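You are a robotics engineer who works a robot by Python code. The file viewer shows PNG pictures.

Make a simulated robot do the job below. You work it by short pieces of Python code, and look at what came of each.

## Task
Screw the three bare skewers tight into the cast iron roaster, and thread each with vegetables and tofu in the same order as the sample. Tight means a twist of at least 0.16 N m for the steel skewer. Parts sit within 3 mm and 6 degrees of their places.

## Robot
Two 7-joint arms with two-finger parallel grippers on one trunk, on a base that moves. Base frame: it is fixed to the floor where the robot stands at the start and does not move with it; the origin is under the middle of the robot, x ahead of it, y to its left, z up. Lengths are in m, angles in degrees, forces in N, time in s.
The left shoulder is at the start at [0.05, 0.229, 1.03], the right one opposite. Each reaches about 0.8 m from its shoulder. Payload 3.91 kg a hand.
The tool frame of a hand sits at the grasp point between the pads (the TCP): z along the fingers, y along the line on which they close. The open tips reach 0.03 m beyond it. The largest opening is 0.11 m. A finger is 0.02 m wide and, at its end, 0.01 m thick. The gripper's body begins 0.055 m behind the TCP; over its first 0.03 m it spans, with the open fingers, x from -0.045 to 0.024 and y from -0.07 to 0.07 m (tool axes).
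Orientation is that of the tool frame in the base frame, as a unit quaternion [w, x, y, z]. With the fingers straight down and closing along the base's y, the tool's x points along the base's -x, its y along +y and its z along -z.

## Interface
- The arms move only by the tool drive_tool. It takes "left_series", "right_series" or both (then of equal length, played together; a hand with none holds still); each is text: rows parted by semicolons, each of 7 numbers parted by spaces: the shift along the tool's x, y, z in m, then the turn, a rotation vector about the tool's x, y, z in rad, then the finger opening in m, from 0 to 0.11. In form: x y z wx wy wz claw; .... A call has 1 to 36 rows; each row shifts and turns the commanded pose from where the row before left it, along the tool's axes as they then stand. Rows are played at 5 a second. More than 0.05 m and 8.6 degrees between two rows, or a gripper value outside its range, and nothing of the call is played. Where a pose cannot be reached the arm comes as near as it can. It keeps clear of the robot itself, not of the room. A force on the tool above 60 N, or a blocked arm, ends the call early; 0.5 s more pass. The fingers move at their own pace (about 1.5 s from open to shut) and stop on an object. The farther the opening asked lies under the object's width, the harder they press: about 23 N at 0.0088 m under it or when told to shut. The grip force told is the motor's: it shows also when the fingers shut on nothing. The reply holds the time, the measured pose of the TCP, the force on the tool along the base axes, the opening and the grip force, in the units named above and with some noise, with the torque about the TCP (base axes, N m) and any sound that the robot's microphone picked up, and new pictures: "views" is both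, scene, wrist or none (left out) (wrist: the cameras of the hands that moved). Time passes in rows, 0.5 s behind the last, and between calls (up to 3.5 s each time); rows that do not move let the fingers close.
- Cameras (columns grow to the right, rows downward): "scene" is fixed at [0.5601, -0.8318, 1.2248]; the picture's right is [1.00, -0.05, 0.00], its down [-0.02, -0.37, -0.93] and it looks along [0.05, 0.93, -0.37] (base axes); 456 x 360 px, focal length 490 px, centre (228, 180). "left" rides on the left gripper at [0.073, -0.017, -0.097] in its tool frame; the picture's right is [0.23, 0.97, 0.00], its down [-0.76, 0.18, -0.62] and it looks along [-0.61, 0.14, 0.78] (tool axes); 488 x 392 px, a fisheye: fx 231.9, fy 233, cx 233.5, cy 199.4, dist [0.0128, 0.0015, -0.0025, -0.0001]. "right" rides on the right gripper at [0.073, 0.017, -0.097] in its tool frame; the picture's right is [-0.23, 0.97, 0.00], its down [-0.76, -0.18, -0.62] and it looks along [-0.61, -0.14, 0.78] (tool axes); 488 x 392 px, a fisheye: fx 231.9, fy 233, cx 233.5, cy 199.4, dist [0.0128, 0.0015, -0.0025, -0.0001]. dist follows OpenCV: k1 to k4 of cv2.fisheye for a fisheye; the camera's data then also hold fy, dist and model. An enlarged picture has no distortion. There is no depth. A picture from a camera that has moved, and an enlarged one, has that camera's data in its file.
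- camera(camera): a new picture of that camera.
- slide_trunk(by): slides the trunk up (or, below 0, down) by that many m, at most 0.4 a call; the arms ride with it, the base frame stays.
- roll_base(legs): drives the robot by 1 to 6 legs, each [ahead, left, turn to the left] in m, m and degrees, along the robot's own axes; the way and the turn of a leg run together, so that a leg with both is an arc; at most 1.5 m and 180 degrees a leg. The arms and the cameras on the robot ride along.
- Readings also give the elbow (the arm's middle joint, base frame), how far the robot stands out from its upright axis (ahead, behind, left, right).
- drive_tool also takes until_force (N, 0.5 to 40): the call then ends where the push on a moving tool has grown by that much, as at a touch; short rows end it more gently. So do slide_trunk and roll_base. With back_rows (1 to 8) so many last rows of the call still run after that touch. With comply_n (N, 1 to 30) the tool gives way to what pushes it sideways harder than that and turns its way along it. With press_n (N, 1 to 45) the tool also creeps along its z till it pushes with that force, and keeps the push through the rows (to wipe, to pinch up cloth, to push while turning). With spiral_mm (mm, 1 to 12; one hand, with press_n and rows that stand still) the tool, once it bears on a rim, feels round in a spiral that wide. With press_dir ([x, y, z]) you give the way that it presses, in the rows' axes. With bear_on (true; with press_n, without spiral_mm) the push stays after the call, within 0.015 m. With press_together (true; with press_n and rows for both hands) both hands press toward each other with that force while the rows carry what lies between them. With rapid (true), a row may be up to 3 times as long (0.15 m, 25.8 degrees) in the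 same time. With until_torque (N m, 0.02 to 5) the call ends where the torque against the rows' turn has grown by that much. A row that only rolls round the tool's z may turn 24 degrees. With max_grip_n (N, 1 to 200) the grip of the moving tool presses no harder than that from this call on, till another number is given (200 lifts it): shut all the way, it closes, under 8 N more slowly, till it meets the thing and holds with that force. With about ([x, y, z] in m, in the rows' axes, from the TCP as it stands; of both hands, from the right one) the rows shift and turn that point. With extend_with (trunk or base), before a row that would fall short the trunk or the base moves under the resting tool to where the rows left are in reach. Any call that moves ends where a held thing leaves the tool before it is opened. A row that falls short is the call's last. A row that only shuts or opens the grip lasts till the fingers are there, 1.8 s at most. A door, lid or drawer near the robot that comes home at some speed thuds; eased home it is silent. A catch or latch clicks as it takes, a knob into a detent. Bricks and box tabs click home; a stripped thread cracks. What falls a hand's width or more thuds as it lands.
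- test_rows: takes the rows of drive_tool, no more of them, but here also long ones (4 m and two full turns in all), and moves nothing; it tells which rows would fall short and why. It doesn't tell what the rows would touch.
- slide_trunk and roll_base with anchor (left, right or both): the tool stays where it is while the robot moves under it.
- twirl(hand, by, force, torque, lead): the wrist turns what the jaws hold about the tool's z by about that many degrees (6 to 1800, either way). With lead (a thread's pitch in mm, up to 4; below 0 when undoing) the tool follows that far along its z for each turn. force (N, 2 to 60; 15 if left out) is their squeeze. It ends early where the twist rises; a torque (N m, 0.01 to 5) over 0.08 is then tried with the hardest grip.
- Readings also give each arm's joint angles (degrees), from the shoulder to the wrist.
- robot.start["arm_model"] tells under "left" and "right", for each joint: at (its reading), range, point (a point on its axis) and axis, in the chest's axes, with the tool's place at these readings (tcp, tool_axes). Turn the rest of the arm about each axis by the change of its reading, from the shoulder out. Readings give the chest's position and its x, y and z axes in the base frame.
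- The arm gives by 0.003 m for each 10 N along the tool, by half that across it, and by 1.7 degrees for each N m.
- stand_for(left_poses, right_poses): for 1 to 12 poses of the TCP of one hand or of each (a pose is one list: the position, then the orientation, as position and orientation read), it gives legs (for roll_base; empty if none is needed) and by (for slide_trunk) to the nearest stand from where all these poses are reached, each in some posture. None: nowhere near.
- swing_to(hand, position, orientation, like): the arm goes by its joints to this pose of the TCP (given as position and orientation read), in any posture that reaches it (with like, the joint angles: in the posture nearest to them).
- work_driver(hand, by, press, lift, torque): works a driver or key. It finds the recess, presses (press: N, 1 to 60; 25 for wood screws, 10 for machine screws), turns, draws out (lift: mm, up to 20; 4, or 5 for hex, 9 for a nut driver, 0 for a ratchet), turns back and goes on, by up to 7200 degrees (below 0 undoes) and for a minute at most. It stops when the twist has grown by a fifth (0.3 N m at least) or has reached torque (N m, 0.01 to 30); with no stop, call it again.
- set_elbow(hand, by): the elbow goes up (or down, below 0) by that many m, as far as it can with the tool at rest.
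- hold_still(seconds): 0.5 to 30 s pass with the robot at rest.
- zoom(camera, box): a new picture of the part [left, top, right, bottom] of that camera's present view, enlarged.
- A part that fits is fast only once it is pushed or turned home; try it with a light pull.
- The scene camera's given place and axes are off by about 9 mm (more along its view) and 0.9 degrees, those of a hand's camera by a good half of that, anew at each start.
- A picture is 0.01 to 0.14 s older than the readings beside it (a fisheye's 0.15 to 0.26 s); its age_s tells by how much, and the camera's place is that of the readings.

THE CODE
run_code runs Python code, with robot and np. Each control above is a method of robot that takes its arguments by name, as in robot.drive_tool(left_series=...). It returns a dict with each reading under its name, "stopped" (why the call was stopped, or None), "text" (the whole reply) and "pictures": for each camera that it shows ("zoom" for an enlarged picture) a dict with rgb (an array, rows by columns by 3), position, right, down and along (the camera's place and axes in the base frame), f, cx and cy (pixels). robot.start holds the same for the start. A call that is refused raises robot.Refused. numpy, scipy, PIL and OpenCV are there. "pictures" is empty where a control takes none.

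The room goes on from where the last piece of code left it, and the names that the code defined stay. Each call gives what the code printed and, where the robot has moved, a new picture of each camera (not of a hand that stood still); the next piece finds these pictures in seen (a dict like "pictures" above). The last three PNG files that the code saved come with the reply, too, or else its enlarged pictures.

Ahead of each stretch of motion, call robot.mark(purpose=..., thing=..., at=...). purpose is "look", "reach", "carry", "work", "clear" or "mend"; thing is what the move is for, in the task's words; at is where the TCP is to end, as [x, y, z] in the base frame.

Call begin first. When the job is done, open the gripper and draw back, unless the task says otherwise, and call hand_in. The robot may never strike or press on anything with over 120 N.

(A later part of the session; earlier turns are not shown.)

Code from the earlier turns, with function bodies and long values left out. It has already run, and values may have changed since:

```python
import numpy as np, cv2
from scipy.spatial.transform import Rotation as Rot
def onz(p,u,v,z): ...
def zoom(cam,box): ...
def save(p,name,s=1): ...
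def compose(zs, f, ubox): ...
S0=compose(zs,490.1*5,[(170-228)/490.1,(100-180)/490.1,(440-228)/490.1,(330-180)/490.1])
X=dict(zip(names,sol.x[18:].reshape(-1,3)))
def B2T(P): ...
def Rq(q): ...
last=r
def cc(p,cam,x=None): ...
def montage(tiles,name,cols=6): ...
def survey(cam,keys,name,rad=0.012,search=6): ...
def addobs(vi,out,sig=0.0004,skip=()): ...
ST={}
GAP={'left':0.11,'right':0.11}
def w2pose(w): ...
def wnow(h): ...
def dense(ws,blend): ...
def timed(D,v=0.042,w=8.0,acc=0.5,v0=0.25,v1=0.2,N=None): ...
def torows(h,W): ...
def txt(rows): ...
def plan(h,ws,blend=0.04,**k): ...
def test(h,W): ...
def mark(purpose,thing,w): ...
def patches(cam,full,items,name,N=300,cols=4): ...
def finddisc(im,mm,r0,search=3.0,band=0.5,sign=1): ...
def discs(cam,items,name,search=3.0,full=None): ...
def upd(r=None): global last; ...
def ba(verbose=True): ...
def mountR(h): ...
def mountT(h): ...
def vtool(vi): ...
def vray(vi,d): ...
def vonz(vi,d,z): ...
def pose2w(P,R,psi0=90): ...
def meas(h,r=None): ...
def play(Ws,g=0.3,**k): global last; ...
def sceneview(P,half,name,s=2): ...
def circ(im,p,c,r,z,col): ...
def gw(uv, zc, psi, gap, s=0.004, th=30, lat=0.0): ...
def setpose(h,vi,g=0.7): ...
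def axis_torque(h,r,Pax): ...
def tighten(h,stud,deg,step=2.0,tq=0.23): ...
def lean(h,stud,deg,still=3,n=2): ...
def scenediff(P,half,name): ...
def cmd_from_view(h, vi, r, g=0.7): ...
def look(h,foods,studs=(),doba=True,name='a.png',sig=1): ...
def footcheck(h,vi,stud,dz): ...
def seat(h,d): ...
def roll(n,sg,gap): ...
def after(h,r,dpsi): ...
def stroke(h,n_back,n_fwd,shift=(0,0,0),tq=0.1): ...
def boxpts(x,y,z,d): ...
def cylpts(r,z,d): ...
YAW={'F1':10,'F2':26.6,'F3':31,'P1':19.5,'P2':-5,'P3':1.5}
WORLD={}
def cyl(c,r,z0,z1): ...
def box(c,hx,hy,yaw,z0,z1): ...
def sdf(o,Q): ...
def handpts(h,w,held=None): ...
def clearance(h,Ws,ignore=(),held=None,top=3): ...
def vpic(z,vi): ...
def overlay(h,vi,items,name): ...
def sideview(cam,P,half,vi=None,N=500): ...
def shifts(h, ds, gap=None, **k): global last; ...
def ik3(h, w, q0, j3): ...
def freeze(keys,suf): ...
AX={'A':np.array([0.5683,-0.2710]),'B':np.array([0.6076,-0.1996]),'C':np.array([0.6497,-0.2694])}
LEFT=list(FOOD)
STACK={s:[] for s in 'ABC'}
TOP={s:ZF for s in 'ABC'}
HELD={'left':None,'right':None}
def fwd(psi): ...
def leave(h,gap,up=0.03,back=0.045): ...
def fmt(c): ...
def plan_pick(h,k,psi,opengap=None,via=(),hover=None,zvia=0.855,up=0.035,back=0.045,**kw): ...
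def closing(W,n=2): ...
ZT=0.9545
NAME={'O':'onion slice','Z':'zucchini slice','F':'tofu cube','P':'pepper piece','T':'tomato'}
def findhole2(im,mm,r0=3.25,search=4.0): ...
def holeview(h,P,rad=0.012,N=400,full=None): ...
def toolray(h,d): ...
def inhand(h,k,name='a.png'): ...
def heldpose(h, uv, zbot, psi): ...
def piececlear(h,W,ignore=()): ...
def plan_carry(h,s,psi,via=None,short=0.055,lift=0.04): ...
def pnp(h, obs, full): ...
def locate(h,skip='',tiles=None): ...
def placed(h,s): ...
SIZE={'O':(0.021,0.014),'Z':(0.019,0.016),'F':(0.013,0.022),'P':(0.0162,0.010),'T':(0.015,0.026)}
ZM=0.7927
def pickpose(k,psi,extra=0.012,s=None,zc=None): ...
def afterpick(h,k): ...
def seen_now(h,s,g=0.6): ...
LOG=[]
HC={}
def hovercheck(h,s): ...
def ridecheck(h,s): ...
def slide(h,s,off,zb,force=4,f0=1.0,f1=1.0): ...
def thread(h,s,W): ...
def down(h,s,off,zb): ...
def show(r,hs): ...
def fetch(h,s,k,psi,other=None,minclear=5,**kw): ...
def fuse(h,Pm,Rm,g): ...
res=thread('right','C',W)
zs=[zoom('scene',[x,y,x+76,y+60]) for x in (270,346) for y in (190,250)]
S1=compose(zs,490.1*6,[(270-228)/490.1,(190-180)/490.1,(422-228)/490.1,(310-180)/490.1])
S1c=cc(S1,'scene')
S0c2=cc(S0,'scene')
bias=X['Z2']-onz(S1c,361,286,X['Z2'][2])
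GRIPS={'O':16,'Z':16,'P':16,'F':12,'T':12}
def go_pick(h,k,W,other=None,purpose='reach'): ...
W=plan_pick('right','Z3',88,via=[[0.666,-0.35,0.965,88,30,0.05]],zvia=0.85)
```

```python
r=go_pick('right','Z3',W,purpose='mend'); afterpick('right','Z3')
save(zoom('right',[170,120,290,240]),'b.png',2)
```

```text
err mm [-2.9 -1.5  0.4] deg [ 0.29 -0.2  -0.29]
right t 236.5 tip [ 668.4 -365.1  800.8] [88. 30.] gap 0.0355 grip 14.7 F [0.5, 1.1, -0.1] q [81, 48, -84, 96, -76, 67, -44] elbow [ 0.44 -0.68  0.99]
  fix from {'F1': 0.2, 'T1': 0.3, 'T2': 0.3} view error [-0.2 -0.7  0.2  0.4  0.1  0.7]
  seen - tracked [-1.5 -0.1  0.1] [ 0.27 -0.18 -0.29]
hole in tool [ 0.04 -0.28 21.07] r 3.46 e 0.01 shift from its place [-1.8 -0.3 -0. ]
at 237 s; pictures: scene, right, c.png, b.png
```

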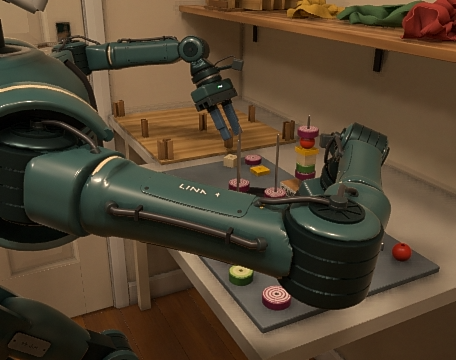

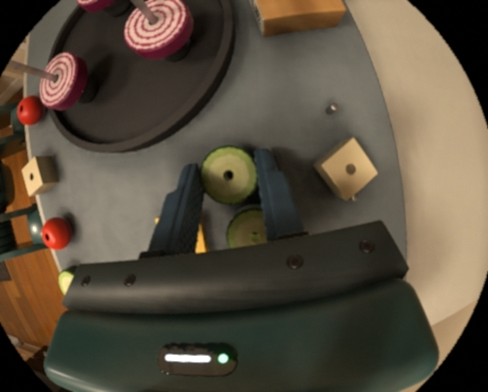

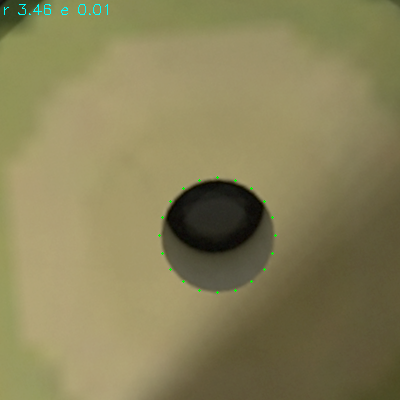

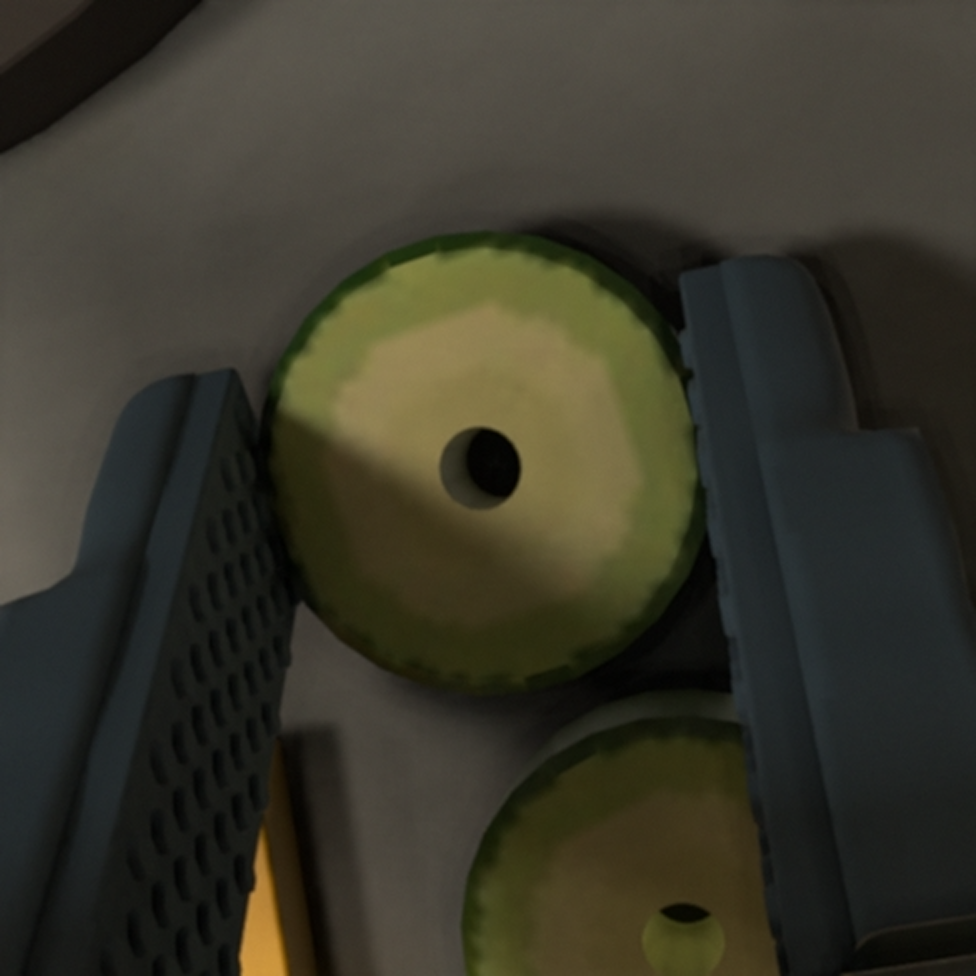

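```python
def plan_carry(h,s,psi,via=None,short=0.055,lift=0.04,v=0.032):
    w0=wnow(h); w0[5]=0; wh=heldpose(h,AX[s],ZT+0.007,psi); wt=wh+[0,0,0.011,0,0,0]; w1=w0+[0,0,lift,0,0,0]; w1[4]=30
    if via is None:
        d=w0[:2]-wh[:2]; L=np.linalg.norm(d); f=min(short/L,1); wv=wt+(w0-wt)*f; wv[2]=wt[2]; wv[3]=psi+(w0[3]-psi)*f*0.5; via=[wv]
    W=timed(dense([w0,w1]+[np.array(v_,float) for v_ in via]+[wt,wh],[0.025]+[0.03]*len(via)+[0.01]),v=v,v0=0.2,v1=0.15,acc=0.4)
    print(h,'carry',len(W),'rows; hand',fmt(clearance(h,W,held=HELD[h]['k'],top=4)),'piece',piececlear(h,W[1:]))
    return np.r_[W,[wh],[wh]]
W=plan_carry('right','C',88); res=thread('right','C',W)
```

```text
right carry 10 rows; hand [('Z2', 17.5, 0), ('P2', 17.8, 0), ('rodC', 19.6, 9), ('rim', 26.1, 0)] piece [('rodC', 7.4, 8), ('Z2', 22.4, 0), ('P2', 32.2, 0), ('rim', 34.3, 0)]
  err mm [ 0.9  0.6 -0.5] deg [0.31 0.23 0.17]
right t 239.0 tip [ 650.1 -265.   969.7] [88. 30.] gap 0.0355 grip 14.7 F [0.6, 0.0, -1.0] q [98, 33, -77, 93, -69, 79, -26] elbow [ 0.5  -0.62  1.07]
  fix from {'F1': 0.1, 'P3': 0.1, 'T1': 0.0, 'At': 0.4, 'Bt': 0.2} view error [-0.2  0.6 -0.  -0.6 -0.5 -0.7]
  hole r 3.31 e 0.05; moved in hand [-0.2   0.11  0.  ] ; tip - hole mm [-0.38 -0.45] ; underside over tip 6.3 ; pose [ 650.68 -264.59  969.06   88.21   30.35   -0.14]
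  moved mm [   0.4    0.1 -120.3] asked [  -0.2   -0.2 -124.8]
right t 245.2 tip [ 650.5 -264.9  848.9] [88.1 30.1] gap 0.0355 grip 15.3 F [-0.9, -0.4, 1.2] q [87, 35, -84, 98, -78, 67, -28] elbow [ 0.49 -0.63  1.02]
  >> stopped in row 13 (right hand): the force on the tool changed by as much as was asked; the comm []
  went 120.3 of 120.8 mm
  fix from {'F1': 0.3, 'T1': 0.1, 'Bt': 0.4} view error [ 0.5 -0.1  0.3 -1.1 -0.7  0.4]
  rod - hole [-1.03 -0.53] underside over seat 0.8 [ 651.14 -264.41  849.06   88.21   30.32   -0.09]
at 245 s; pictures: scene, right, a.png, b.png
```

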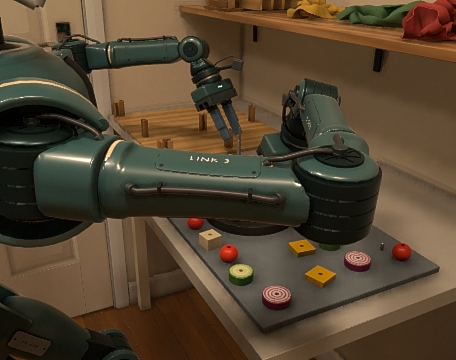

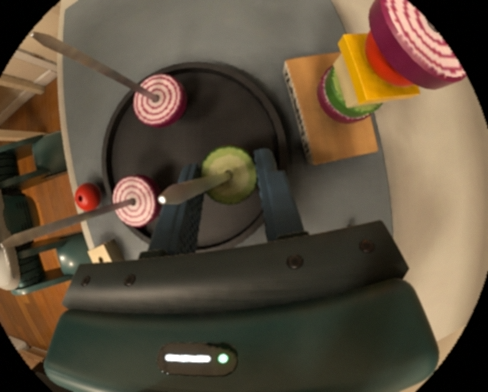

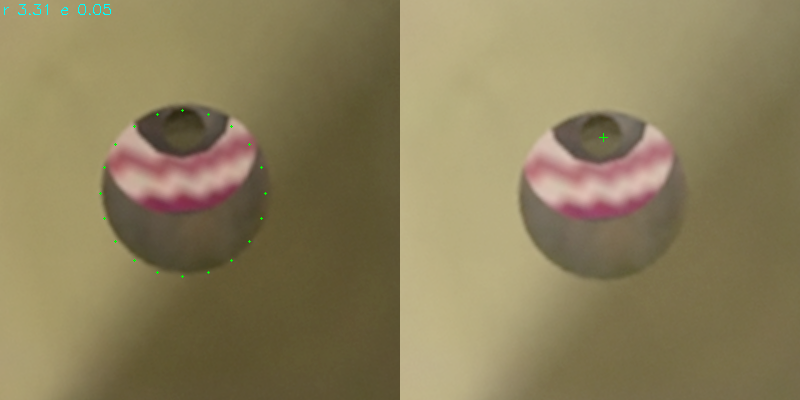

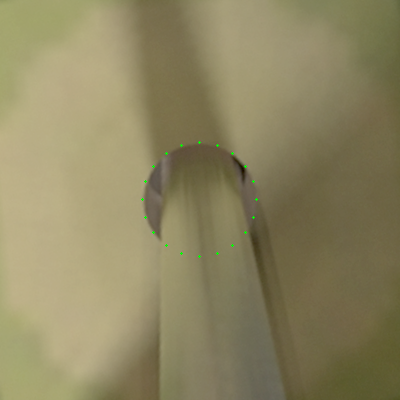

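```python
r=fetch('right','C','Z1',62,zvia=0.845,via=[[0.60,-0.38,0.87,76,30,0.05]])
W=plan_carry('right','A',55); res=thread('right','A',W)
```

```text
right Z1 10 rows; clearance [('Z1', 5.6, 8), ('Z3', 9.8, 0), ('O1', 19.9, 8), ('rodC', 20.9, 0), ('O4', 21.2, 0)]
  err mm [ 0.2 -1.8 -2.1] deg [-0.08  0.01 -0.05]
right t 248.7 tip [ 493.9 -430.7  800.1] [62. 30.] gap 0.0366 grip 15.5 F [0.1, -0.5, -0.2] q [76, 85, -87, 144, -98, 55, -3] elbow [ 0.27 -0.78  1.02]
  fix from {'O3': 0.4, 'F1': 0.3, 'P1': 0.4, 'P2': 0.5, 'T1': 0.3, 'T2': 0.3} view error [-0.8 -0.  -1.  -0.1  0.3 -0.6]
  seen - tracked [ 0.1 -1.1 -0.9] [-0.07 -0.   -0.  ]
hole in tool [ 1.77 -0.28 20.41] r 3.41 e 0.03 shift from its place [ 0.9 -0.2  0. ]
right carry 12 rows; hand [('rodA', 19.1, 11), ('T2', 23.7, 0), ('O1', 27.3, 0), ('rodC', 51.6, 11)] piece [('rodA', 7.4, 10), ('T2', 20.0, 0), ('O1', 40.8, 0), ('rodC', 60.3, 10)]
  err mm [ -72.4 -163.6 -145.6] deg [-0.28 -0.06  6.98]
right t 249.4 tip [ 496.4 -431.2  822.6] [62.  29.7] gap 0.0366 grip 15.1 F [0.1, 0.4, -0.1] q [79, 84, -83, 144, -92, 59, -3] elbow [ 0.28 -0.77  1.02]
  >>  ['right hand out of reach, approached as far as the arm can: row 2 (row 2: joint 4 at its end (1 is at the shoulder); short by 0.012 m and 0.0 degrees)']
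  fix from {'T2': 0.3} view error [ 1.1  1.2  0.5 -0.9  0.8  0.1]
  hole r 3.46 e 0.08; moved in hand [-0.04 -0.1   0.  ] ; tip - hole mm [ 73.61 165.79] ; underside over tip -138.9 ; pose [ 496.51 -433.99  822.38   61.99   29.67    0.14]
Traceback (most recent call last):
  File "code81", line 3, in <module>
    W=plan_carry('right','A',55); res=thread('right','A',W)
                                      ~~~~~~^^^^^^^^^^^^^^^
  File "code75", line 16, in thread
    assert n<0.0035 and HC['ok'],'look first'
           ^^^^^^^^^^^^^^^^^^^^^
AssertionError: look first
at 249 s; pictures: scene, right, c.png, a.png
```

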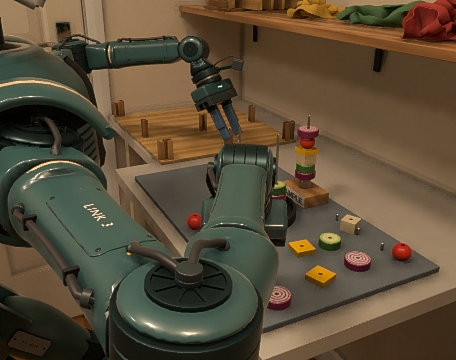

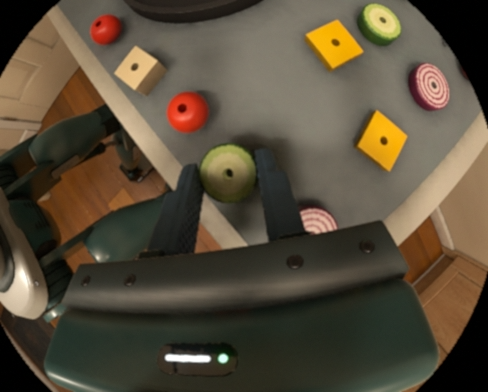

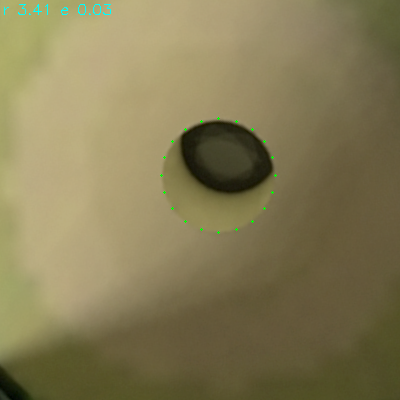

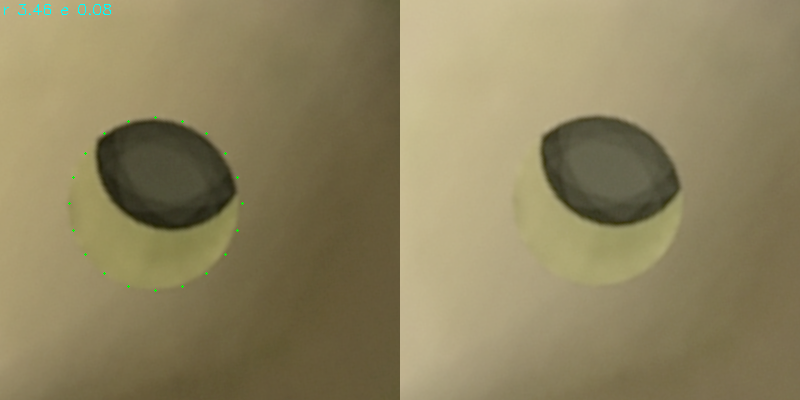

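```python
print(last['text'][-600:]); print((W[:4,:3]*1000).round(1)); print(wnow('right'))
print(robot.test_rows(right_series='0 0 0 0 0 0 0')['text'])
w0=wnow('right')
for du in (0.0,0.01,0.02):
    Wt=np.array([w0+[du,0,0.01,0,0,0]]); print(du,end=' '); test('right',Wt)
```

```text
.0366
right_finger_force: 15.1
right_joint angles: [78.9, 84.5, -83.2, 143.9, -92.5, 58.6, -3.2]
right_elbow: [0.5503, -0.6087, 1.0247]
right hand out of reach, approached as far as the arm can: row 2 (row 2: joint 4 at its end (1 is at the shoulder); short by 0.012 m and 0.0 degrees)
right joints allow a turn about the tool's z of: [170.0, -160.0]
trunk travel left (down, up): [-0.251, 0.252]
robot x, y, heading: [0.2548, -0.1566, 22.4]
stands out: [0.553, 0.295, 0.56, 0.597]
chest position: [0.2554, -0.1542, 1.0307]
chest axes: [[0.9246, 0.3809, 0.0], [-0.3809, 0.9246, 0.0], [0.0, 0.0, 1.0]]
[[ 493.9 -431.5  811. ]
 [ 495.1 -429.1  833.4]
 [ 501.3 -415.7  858.9]
 [ 509.8 -397.7  881.2]]
[ 0.49648426 -0.43314831  0.8224536  61.98045636 29.71699227  0.        ]
every row is in reach
0.0 every row is in reach
0.01 every row is in reach
0.02 every row is in reach
at 249 s; pictures: scene
```

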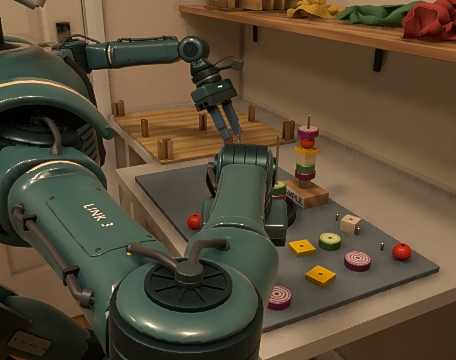

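```python
def reach_ok(h,W):
    t=robot.test_rows(**{h+'_series':txt(torows(h,W))})['text']; assert t.startswith('every row is in reach'),t
def carry_to(h,s,W,purpose='carry'):
    k=HELD[h]['k']; cl=clearance(h,W[1:],held=k,top=1)[0]; pc=piececlear(h,W[2:-4]); reach_ok(h,W)
    assert cl[1]>6,cl
    assert pc[0][1]>6,pc
    mark(purpose,NAME[k[0]],W[-1]); r=play({h:W},g=0.0)
    assert not r['stopped'] and 'out of reach' not in r['text'] and abs(r[h+'_finger_gap']-2*SIZE[k[0]][0])<0.004,'carry'
    return hovercheck(h,s)
def thread(h,s,W):
    off,zb=carry_to(h,s,W); assert np.linalg.norm(off)<0.0035 and HC['ok'],'look first'
    return down(h,s,off,zb)
def plan_carry(h,s,psi,via=None,short=0.055,lift=0.04,v=0.032,out=(0,0)):
    w0=wnow(h); w0[5]=0; wh=heldpose(h,AX[s],ZT+0.007,psi); wt=wh+[0,0,0.011,0,0,0]; w1=w0+[out[0],out[1],lift,0,0,0]; w1[4]=30
    if via is None:
        d=w1[:2]-wh[:2]; L=np.linalg.norm(d); f=min(short/L,1); wv=wt+(w1-wt)*f; wv[2]=wt[2]; wv[3]=psi+(w0[3]-psi)*f*0.5; via=[wv]
    W=timed(dense([w0,w1]+[np.array(v_,float) for v_ in via]+[wt,wh],[0.025]+[0.03]*len(via)+[0.01]),v=v,v0=0.2,v1=0.15,acc=0.4)
    print(h,'carry',len(W),'rows; hand',fmt(clearance(h,W,held=HELD[h]['k'],top=4)),'piece',piececlear(h,W[1:]))
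    return np.r_[W,[wh],[wh]]
W=plan_carry('right','A',60,lift=0.025,out=(0.035,0.005)); off,zb=carry_to('right','A',W)
```

```text
right carry 11 rows; hand [('rodA', 19.1, 10), ('T2', 24.0, 0), ('O1', 38.1, 0), ('rodC', 50.7, 10)] piece [('rodA', 7.4, 9), ('T2', 29.5, 0), ('O1', 48.5, 0), ('rodC', 60.3, 9)]
  err mm [1.1 3.8 2.6] deg [0.44 0.17 0.04]
right t 252.1 tip [ 571.3 -264.3  971. ] [60.  30.4] gap 0.0365 grip 14.8 F [-0.2, -0.1, -0.3] q [103, 39, -78, 121, -83, 74, 25] elbow [ 0.47 -0.65  1.09]
  fix from {'Z2': 0.3, 'F1': 0.2, 'F2': 1.3, 'P2': 0.3, 'P3': 0.1, 'T3': 0.3, 'Bt': 0.2, 'Ct': 0.3} view error [ 0.9  0.6  0.5 -0.7  0.5  0.5]
  hole r 3.43 e 0.04; moved in hand [0.31 0.59 0.  ] ; tip - hole mm [-1.68 -3.93] ; underside over tip 8.9 ; pose [ 571.55 -264.9   970.26   60.02   30.37   -0.2 ]
at 252 s; pictures: scene, right, b.png, a.png
```

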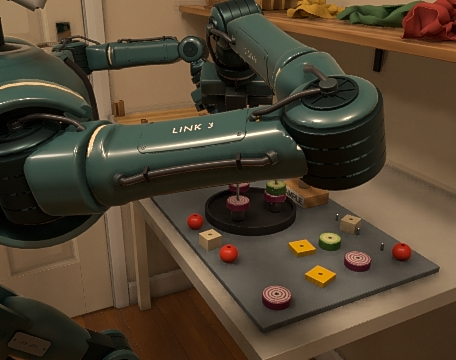

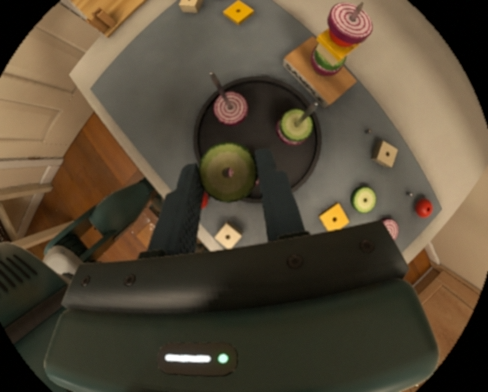

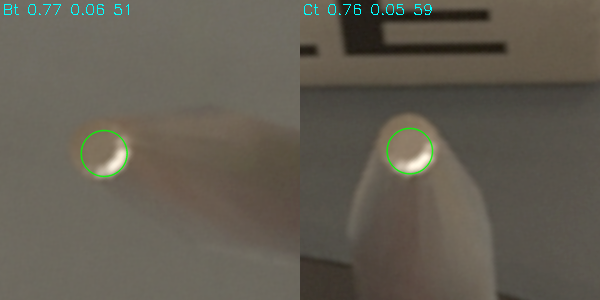

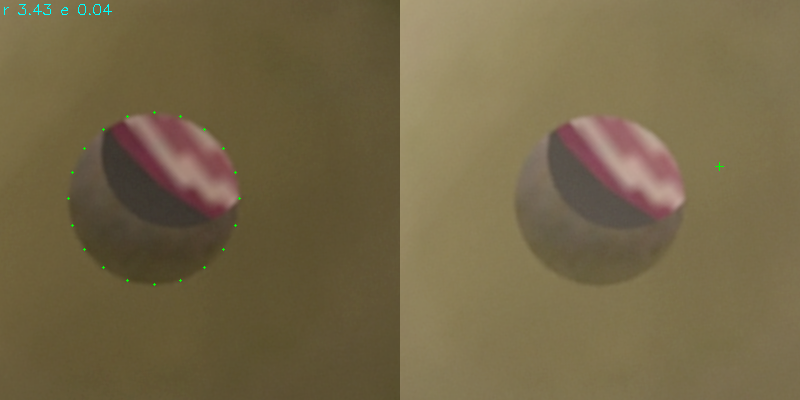

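```python
def rehold(h):
    # take the hole's present place in the hand, at the same depth
    H=HELD[h]; P,R=ST[h]['P'],ST[h]['R']; d,g,r_,e,_,_=holeview(h,P+R@H['H'],rad=0.008); o,dd=toolray(h,d); up=R.T@np.array([0,0,1.])
    H['H']=o+dd*((H['H']-o)@up)/(dd@up); print('hole in tool',(H['H']*1000).round(2))
rehold('right'); vi,_=locate('right',skip='A'); ST['right']['P']=vtool(vi)[0]
r,dz=slide('right','A',off,zb,f0=0.97,f1=0.88); o2,zb2,g=ridecheck('right','A'); save(g,'b.png')
```

```text
hole in tool [ 2.34 -0.3  20.74]
  fix from {'Z2': 0.3, 'F1': 0.2, 'F2': 1.3, 'P2': 0.3, 'P3': 0.1, 'T3': 0.4, 'Bt': 0.0, 'Ct': 0.4} view error [ 0.9  0.7  0.5 -0.6  0.4  0.5]
  moved mm [  -2.8   -3.5 -123.2] asked [  -1.5   -3.5 -127.4]
right t 258.1 tip [ 569.7 -268.4  847.1] [60.  30.4] gap 0.0365 grip 14.0 F [-0.4, 0.1, 0.5] q [89, 42, -88, 128, -104, 64, 28] elbow [ 0.47 -0.66  1.03]
  >> stopped in row 13 (right hand): the force on the tool changed by as much as was asked; the comm []
  went 123.2 of 123.4 mm
  fix from {'Z2': 0.6, 'F2': 0.6} view error [ 0.6  0.3 -0.  -0.6  0.5  0.3]
  rod - hole [0.39 0.33] underside over seat 0.0 [ 569.47 -269.16  846.83   60.1    30.35   -0.21]
at 258 s; pictures: scene, right, b.png
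```

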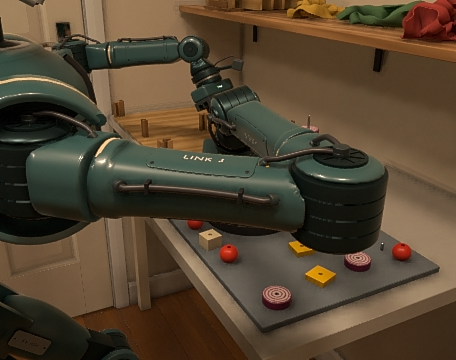

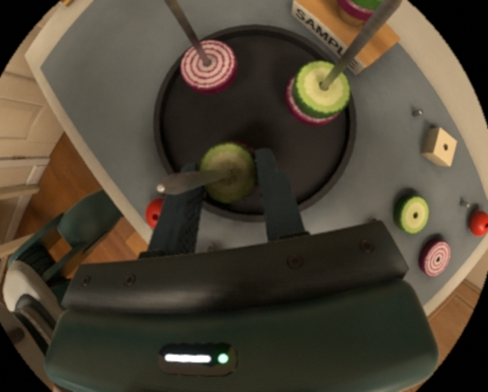

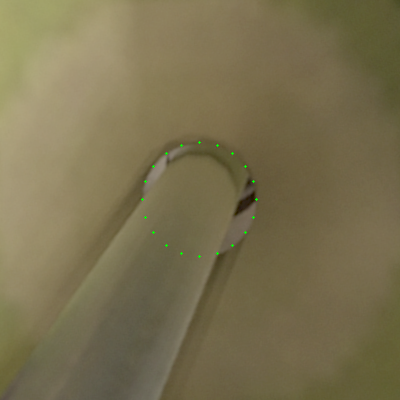

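```python
r=fetch('right','A','Z2',12,zvia=0.845,via=[[0.585,-0.375,0.872,38,30,0.05]])
W=plan_carry('right','B',-35,via=[[0.645,-0.335,0.983,-10,30,0]]); test('right',W)
wl=heldpose('right',AX['B'],TOP['B'],-35); print(fmt(clearance('right',[wl],held='Z2',top=5)))
Wd=np.r_[W,[wl]]; test('right',Wd)
```

```text
right Z2 11 rows; clearance [('Z2', 5.6, 9), ('Z1', 9.7, 0), ('O3', 10.2, 9), ('P2', 18.8, 9), ('O2', 19.8, 0)]
  err mm [-1.6 -0.2 -2. ] deg [-0.09  0.18 -0.11]
right t 261.9 tip [ 677.8 -411.   800.1] [12. 30.] gap 0.0365 grip 15.1 F [-0.9, -0.1, 0.4] q [84, 52, -92, 118, -122, 70, 60] elbow [ 0.43 -0.7   1.01]
  fix from {'O3': 0.9, 'F2': 1.2, 'T3': 0.5} view error [-0.2 -0.6  0.5  0.4  0.7 -3.3]
  seen - tracked [-1.1  0.2 -1.1] [-0.07  0.11  0.09]
hole in tool [ 1.76 -0.23 20.21] r 3.41 e 0.05 shift from its place [0.  0.2 0. ]
right carry 14 rows; hand [('O3', 16.8, 0), ('rodB', 19.1, 13), ('P2', 22.9, 0), ('rodC', 26.5, 8)] piece [('rodB', 7.4, 12), ('rodC', 20.6, 8), ('P2', 30.2, 0), ('O3', 37.2, 0)]
every row is in reach
[('O5', 1.6, 0), ('rodB', 16.0, 0), ('footB', 17.3, 0), ('rodA', 26.7, 0), ('Z1', 30.8, 0)]
every row is in reach
at 262 s; pictures: scene, right, c.png
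```

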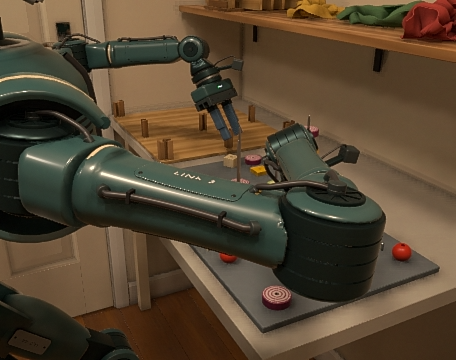

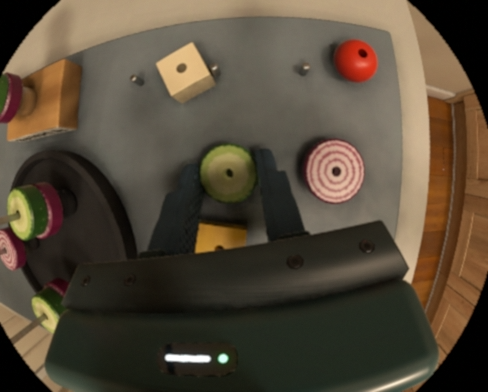

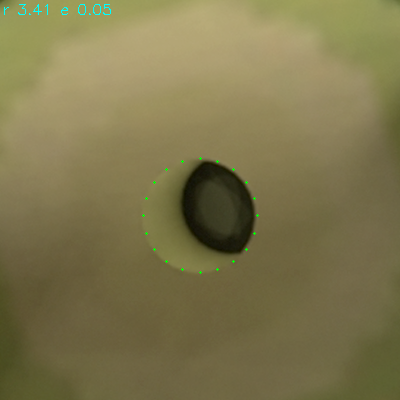

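```python
LEFT.remove('F2')   # it seems to have been nudged by about 1 mm; not used for fixes until measured anew
res=thread('right','B',W)
```

```text
err mm [-0.1  0.1  1.3] deg [-0.33  0.18 -0.03]
right t 265.3 tip [ 610.2 -201.7  968.1] [-35.  30.] gap 0.0365 grip 15.4 F [-0.1, -0.2, 0.7] q [122, -3, -99, 89, -82, 98, 122] elbow [ 0.49 -0.43  1.2 ]
  fix from {'O1': 0.4, 'O3': 0.1, 'O6': 0.1, 'F1': 0.2, 'F3': 0.0, 'P1': 0.2, 'P2': 0.2, 'P3': 0.1, 'T1': 0.2, 'T2': 0.1, 'At': 0.6, 'Ct': 0.3} view error [-1.  -1.1 -0.3  0.4 -0.6  1.8]
  hole r 3.43 e 0.01; moved in hand [0.04 0.06 0.  ] ; tip - hole mm [-1.19  0.27] ; underside over tip 8.5 ; pose [ 611.32 -202.1   969.61  -35.14   29.92    0.35]
  moved mm [  -1.    -0.6 -107.2] asked [  -0.5    0.1 -127. ]
right t 270.5 tip [ 610.4 -202.   862. ] [-35.  30.] gap 0.0365 grip 14.8 F [-0.5, 1.2, -1.0] q [113, -5, -107, 95, -91, 90, 131] elbow [ 0.51 -0.43  1.15]
  >> stopped in row 10 (right hand): the force on the tool changed by as much as was asked; the comm []
  went 107.2 of 123.0 mm
  fix from {'O6': 0.3, 'F1': 0.1, 'F3': 0.5, 'P1': 0.4, 'P2': 0.3, 'P3': 0.3, 'T2': 0.3, 'At': 0.4} view error [ 0.2 -0.2  0.  -2.4 -0.1 -0.9]
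  rod - hole [-0.17  0.7 ] underside over seat 14.8 [ 610.33 -202.45  861.4   -35.01   29.72    0.36]
at 271 s; pictures: scene, right, a.png, b.png
```

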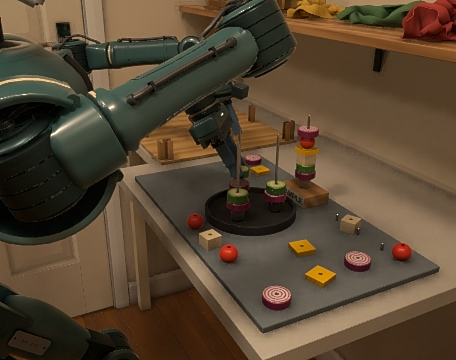

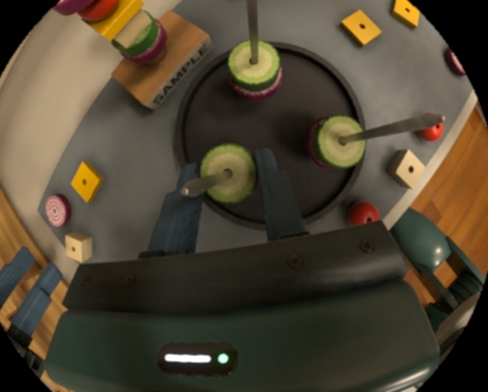

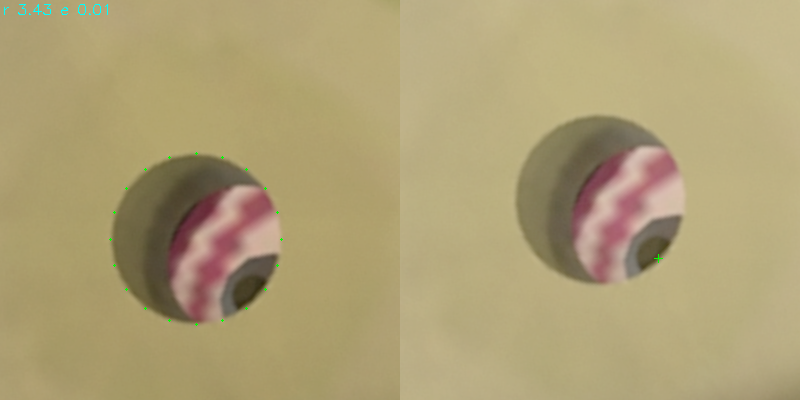

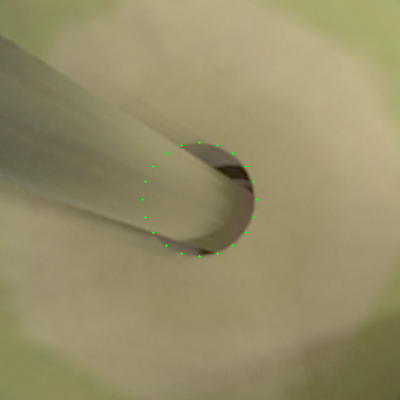

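```python
def down(h,s,off,zb):
    k=HELD[h]['k']; r,dz=slide(h,s,off,zb,force=5.5,f0=0.8,f1=0.5)
    o2,zb2,g=ridecheck(h,s); save(g,'b.png'); LOG.append((h,s,k,off*1000,o2*1000,(zb2-TOP[s])*1000))
    return zb2-TOP[s],o2,zb2
r,dz=slide('right','B',np.array([-0.0001,0.0007]),res[2],force=5); o2,zb2,g=ridecheck('right','B'); save(g,'b.png')
d,g,r_,e,zc,Wg=holeview('left',X['F3']); save(g,'c.png')
zs=[zoom('scene',[320,195,396,255])]; save(zs[0],'a.png',2); zF=cc(zs[0],'scene')
```

```text
moved mm [  0.    0.8 -13.8] asked [ -0.1   0.7 -18.8]
right t 272.3 tip [ 610.3 -201.5  847.8] [-35.   29.9] gap 0.0365 grip 14.2 F [-0.8, 0.3, 1.2] q [111, -6, -109, 94, -92, 89, 132] elbow [ 0.51 -0.42  1.14]
  >> stopped in row 6 (right hand): the force on the tool changed by as much as was asked; the comma []
  went 13.8 of 14.8 mm
  fix from {'O6': 0.3, 'F1': 0.1, 'F3': 0.5, 'P2': 1.0, 'P3': 0.4, 'T2': 0.5, 'At': 1.0} view error [-0.7 -0.2  0.8 -2.1  2.2 -1.1]
  rod - hole [-0.6  -0.19] underside over seat 0.7 [ 610.77 -201.56  847.29  -35.02   29.83    0.34]
at 272 s; pictures: scene, right, b.png, c.png, a.png
```

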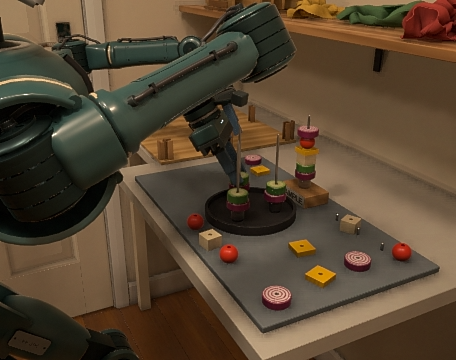

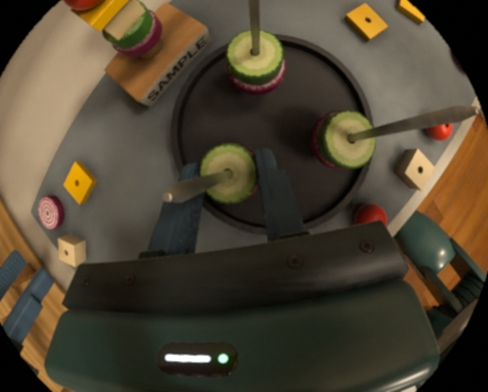

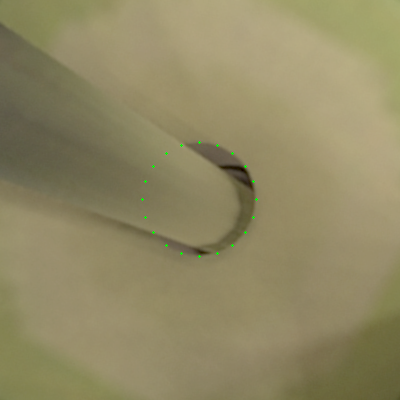

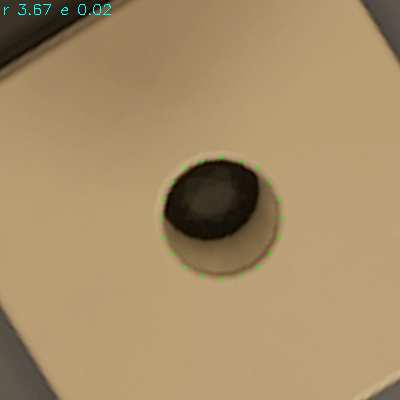

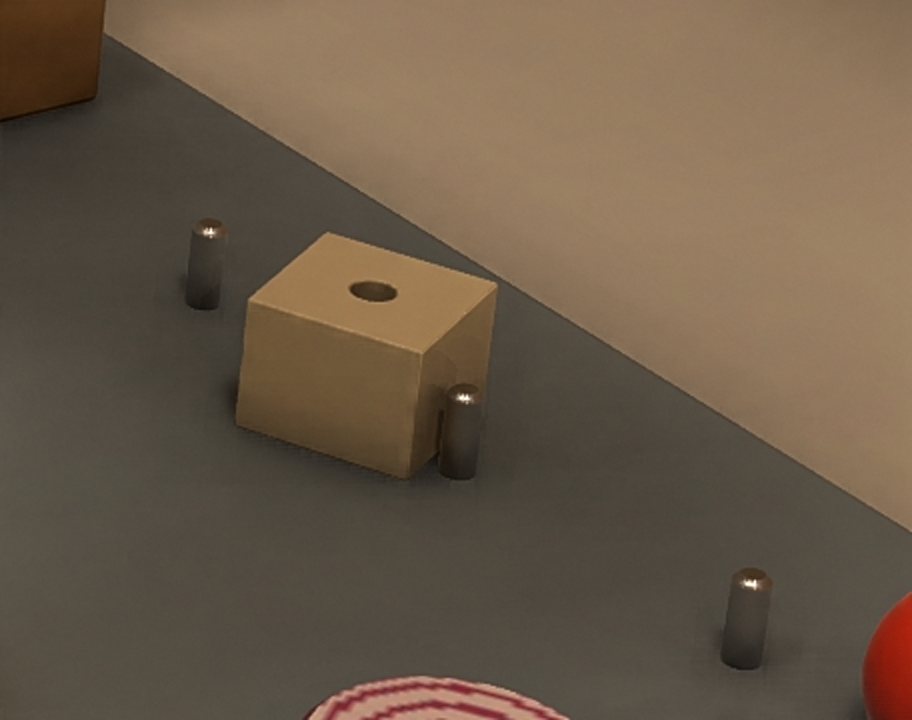

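```python
c=np.array([B2T(onz(zF,u/2,v/2,X['F2'][2])) for u,v in [(250,300),(328,233),(497,284),(422,352)]]); e=np.roll(c,-1,0)-c
print(np.linalg.norm(e,axis=1).round(4),np.degrees(np.arctan2(e[:,1],e[:,0])).round(1)%90)
freeze(['F2'],'_0'); X['F2']=onz(zF,373/2,291/2,X['F2'][2])+bias; print('F2',B2T(X['F2'])*1000,B2T(X['F2_0'])*1000)
vi,_=locate('left'); print((B2T(vtool(vi)[0]-ST['left']['P'])*1000).round(1)); fuse('left',*vtool(vi),0.8)
def placed(h,s):
    k=HELD[h]['k']; r_,hh=SIZE[k[0]]; yaw=YAW[k]+wnow(h)[3]-HELD[h]['psi'] if k in YAW else 0
    WORLD[k]=box(AX[s],r_,r_,yaw,TOP[s],TOP[s]+hh) if k in YAW else cyl(AX[s],r_,TOP[s],TOP[s]+hh); TOP[s]+=hh; STACK[s].append(k); HELD[h]=None; GAP[h]=2*r_
    ST[h]['P']=ST[h]['P']-[0,0,0.001]; return 2*r_+0.011
gap=placed('right','B')
WR=plan_pick('right','F1',100,opengap=gap,up=0.06,back=0.03,via=[[0.578,-0.20,0.985,-10,30,0.045],[0.535,-0.315,0.985,70,30,0.04],[0.505,-0.328,0.92,100,30,0.038]],zvia=0.85); test('right',WR)
w0=wnow('left'); wp=pickpose('F3',-59,extra=0.010); WL=timed(dense([w0,wp+[0,0,0.03,0,0,0],wp],0.01),v=0.012,v1=0.3); print(len(WL),fmt(clearance('left',WL))); test('left',WL)
```

```text
[0.0277 0.0274 0.0272 0.0273] [27.1 26.7 26.8 27.6]
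F2 [ 741.70152352 -381.6542842   814.45235452] [ 741.21289527 -381.48720264  814.45235452]
  fix from {'O6': 0.5, 'F3': 0.6, 'P3': 0.2} view error [-1.5  0.1  0.2 -0.2 -0.8 -0.1]
[ 1.4  0.6 -0.3]
right F1 24 rows; clearance [('F1', 5.6, 22), ('Z2', 9.7, 0), ('rim', 19.8, 22), ('O5', 20.9, 0), ('rodB', 21.9, 0)]
every row is in reach
7 [('F3', 3.9, 5), ('O6', 4.6, 6), ('P3', 47.0, 6)]
every row is in reach
at 272 s; pictures: scene, 908_zoom.png, 909_zoom.png, 910_zoom.png
```

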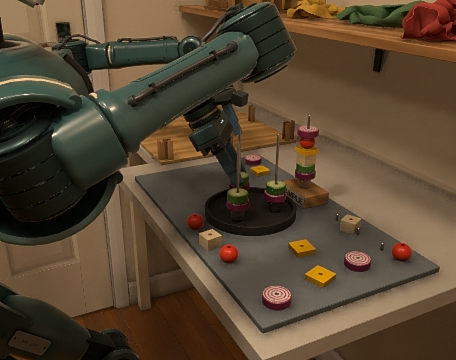

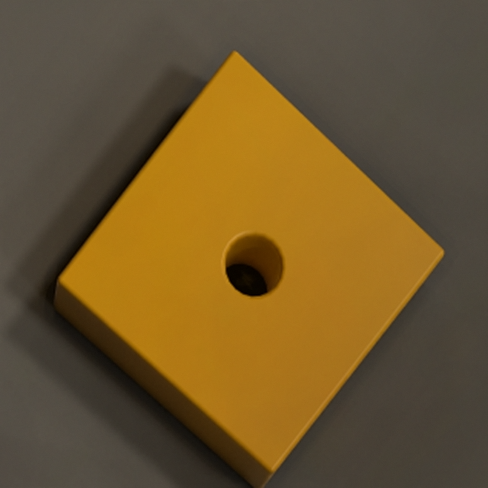

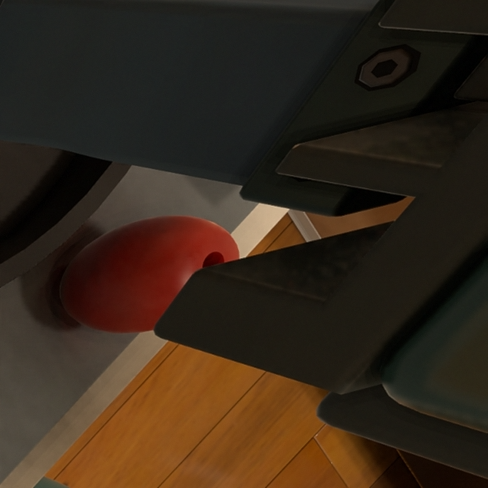

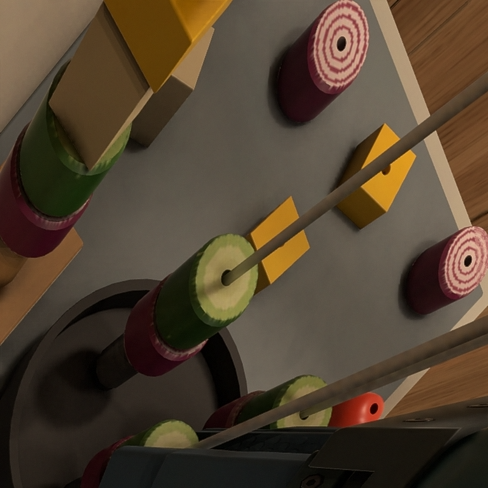

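```python
YAW['F2']=27; WORLD['F2']=box(B2T(X['F2']),0.0137,0.0137,27,ZM,X['F2'][2]); LEFT.append('F2')
WL[:,5]=w0[5]; WLf=np.r_[[w0]*(len(WR)-len(WL)),WL]
mark('reach',NAME['F'],WR[-1]); r=play({'right':closing(np.r_[WR,WR[-1:]]),'left':closing(np.r_[WLf,WLf[-1:]])},max_grip_n=12)
LEFT.remove('F1'); afterpick('left','F3'); save(zoom('left',[170,120,290,240]),'a.png',1); afterpick('right','F1')
```

```text
err mm [-2.1  0.9 -0.8] deg [0.11 0.04 0.07]
  err mm [ 0.2 -0.5  0.1] deg [-0.01 -0.02 -0.01]
right t 278.6 tip [ 488.9 -317.7  801.5] [100.  30.] gap 0.0275 grip 10.1 F [-0.3, 0.2, 0.4] q [80, 55, -89, 132, -86, 61, -28] elbow [ 0.42 -0.72  1.  ]
left t 278.6 tip [693.   -3.6 801.7] [-59.  30.] gap 0.0273 grip 10.8 F [0.7, -0.2, -1.1] q [80, 63, -85, 100, 97, -60, 154] elbow [0.38 0.25 1.01]
  fix from {'O6': 0.5, 'P3': 0.7} view error [-0.6 -0.1  0.6 -0.1 -0.4 -0.9]
  seen - tracked [0.5 0.3 0.1] [ 0.02 -0.02  0.04]
hole in tool [ 2.31  1.37 16.76] r 3.64 e 0.03 shift from its place [ 0.2 -0.1  0. ]
  fix from {'T1': 0.1} view error [ 0.1 -0.2 -0.1  0.2  0.1  0.1]
  seen - tracked [-1.3  1.1 -0.9] [0.11 0.03 0.06]
hole in tool [ 1.63 -0.32 15.27] r 3.69 e 0.04 shift from its place [-1.2 -0.2  0. ]
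at 279 s; pictures: scene, right, left, a.png, c.png
```

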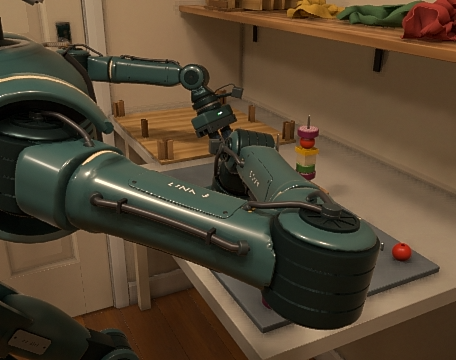

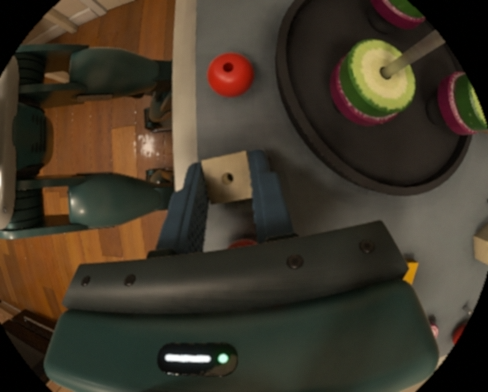

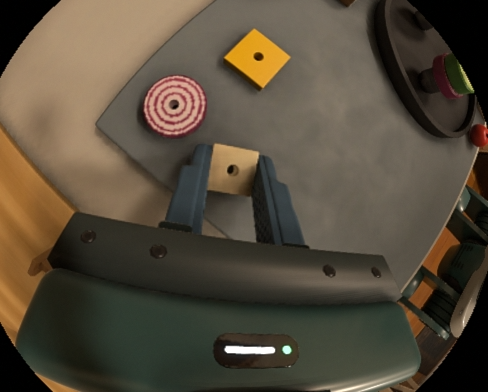

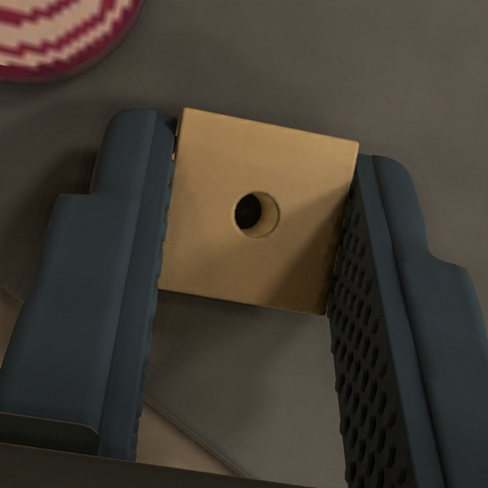

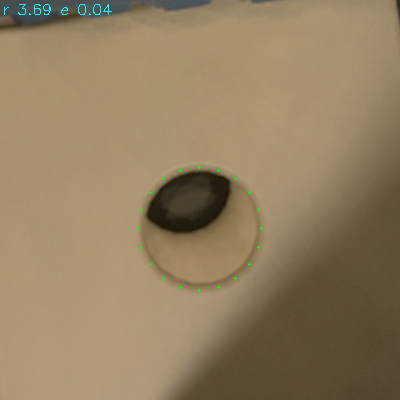

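```python
SIZE['F']=(0.014,0.022)
W=plan_carry('left','B',-100); res=thread('left','B',W)
```

```text
left carry 12 rows; hand [('O6', 14.2, 0), ('rodB', 15.7, 11), ('P3', 49.2, 0), ('rodC', 57.0, 11)] piece [('rodB', 7.4, 10), ('O6', 28.4, 0), ('P3', 46.3, 0), ('rodA', 59.7, 10)]
  err mm [-1.2 -1.7 -0.8] deg [-0.08  0.05  0.18]
left t 281.5 tip [ 608.2 -204.4  970.9] [-100.   30.] gap 0.0273 grip 9.9 F [0.2, -0.3, -0.1] q [97, 36, -76, 99, 116, -82, 147] elbow [0.49 0.15 1.07]
  fix from {'P2': 0.2, 'T1': 0.4, 'F2': 0.4, 'At': 0.2, 'Ct': 0.2} view error [-0.   0.8 -0.4 -1.2 -0.3  0.4]
  hole r 3.65 e 0.02; moved in hand [-0.01 -0.01  0.  ] ; tip - hole mm [0.34 1.63] ; underside over tip 6.9 ; pose [ 607.82 -206.01  970.79  -99.85   30.      0.07]
  moved mm [   0.9    2.9 -104.9] asked [   0.2    0.9 -109.4]
left t 287.0 tip [ 608.3 -204.2  865.9] [-99.9  30. ] gap 0.0273 grip 11.2 F [1.3, -0.3, 0.4] q [86, 38, -82, 104, 106, -72, 143] elbow [0.48 0.16 1.03]
  >> stopped in row 12 (left hand): the force on the tool changed by as much as was asked; the comma []
  went 104.9 of 105.4 mm
  fix from {'T1': 0.3} view error [-0.4 -0.8 -0.   0.8 -0.5 -0.7]
  rod - hole [-0.93 -0.77] underside over seat 0.2 [ 609.08 -203.64  865.54  -99.8    30.15    0.06]
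at 287 s; pictures: scene, left, a.png, b.png
```

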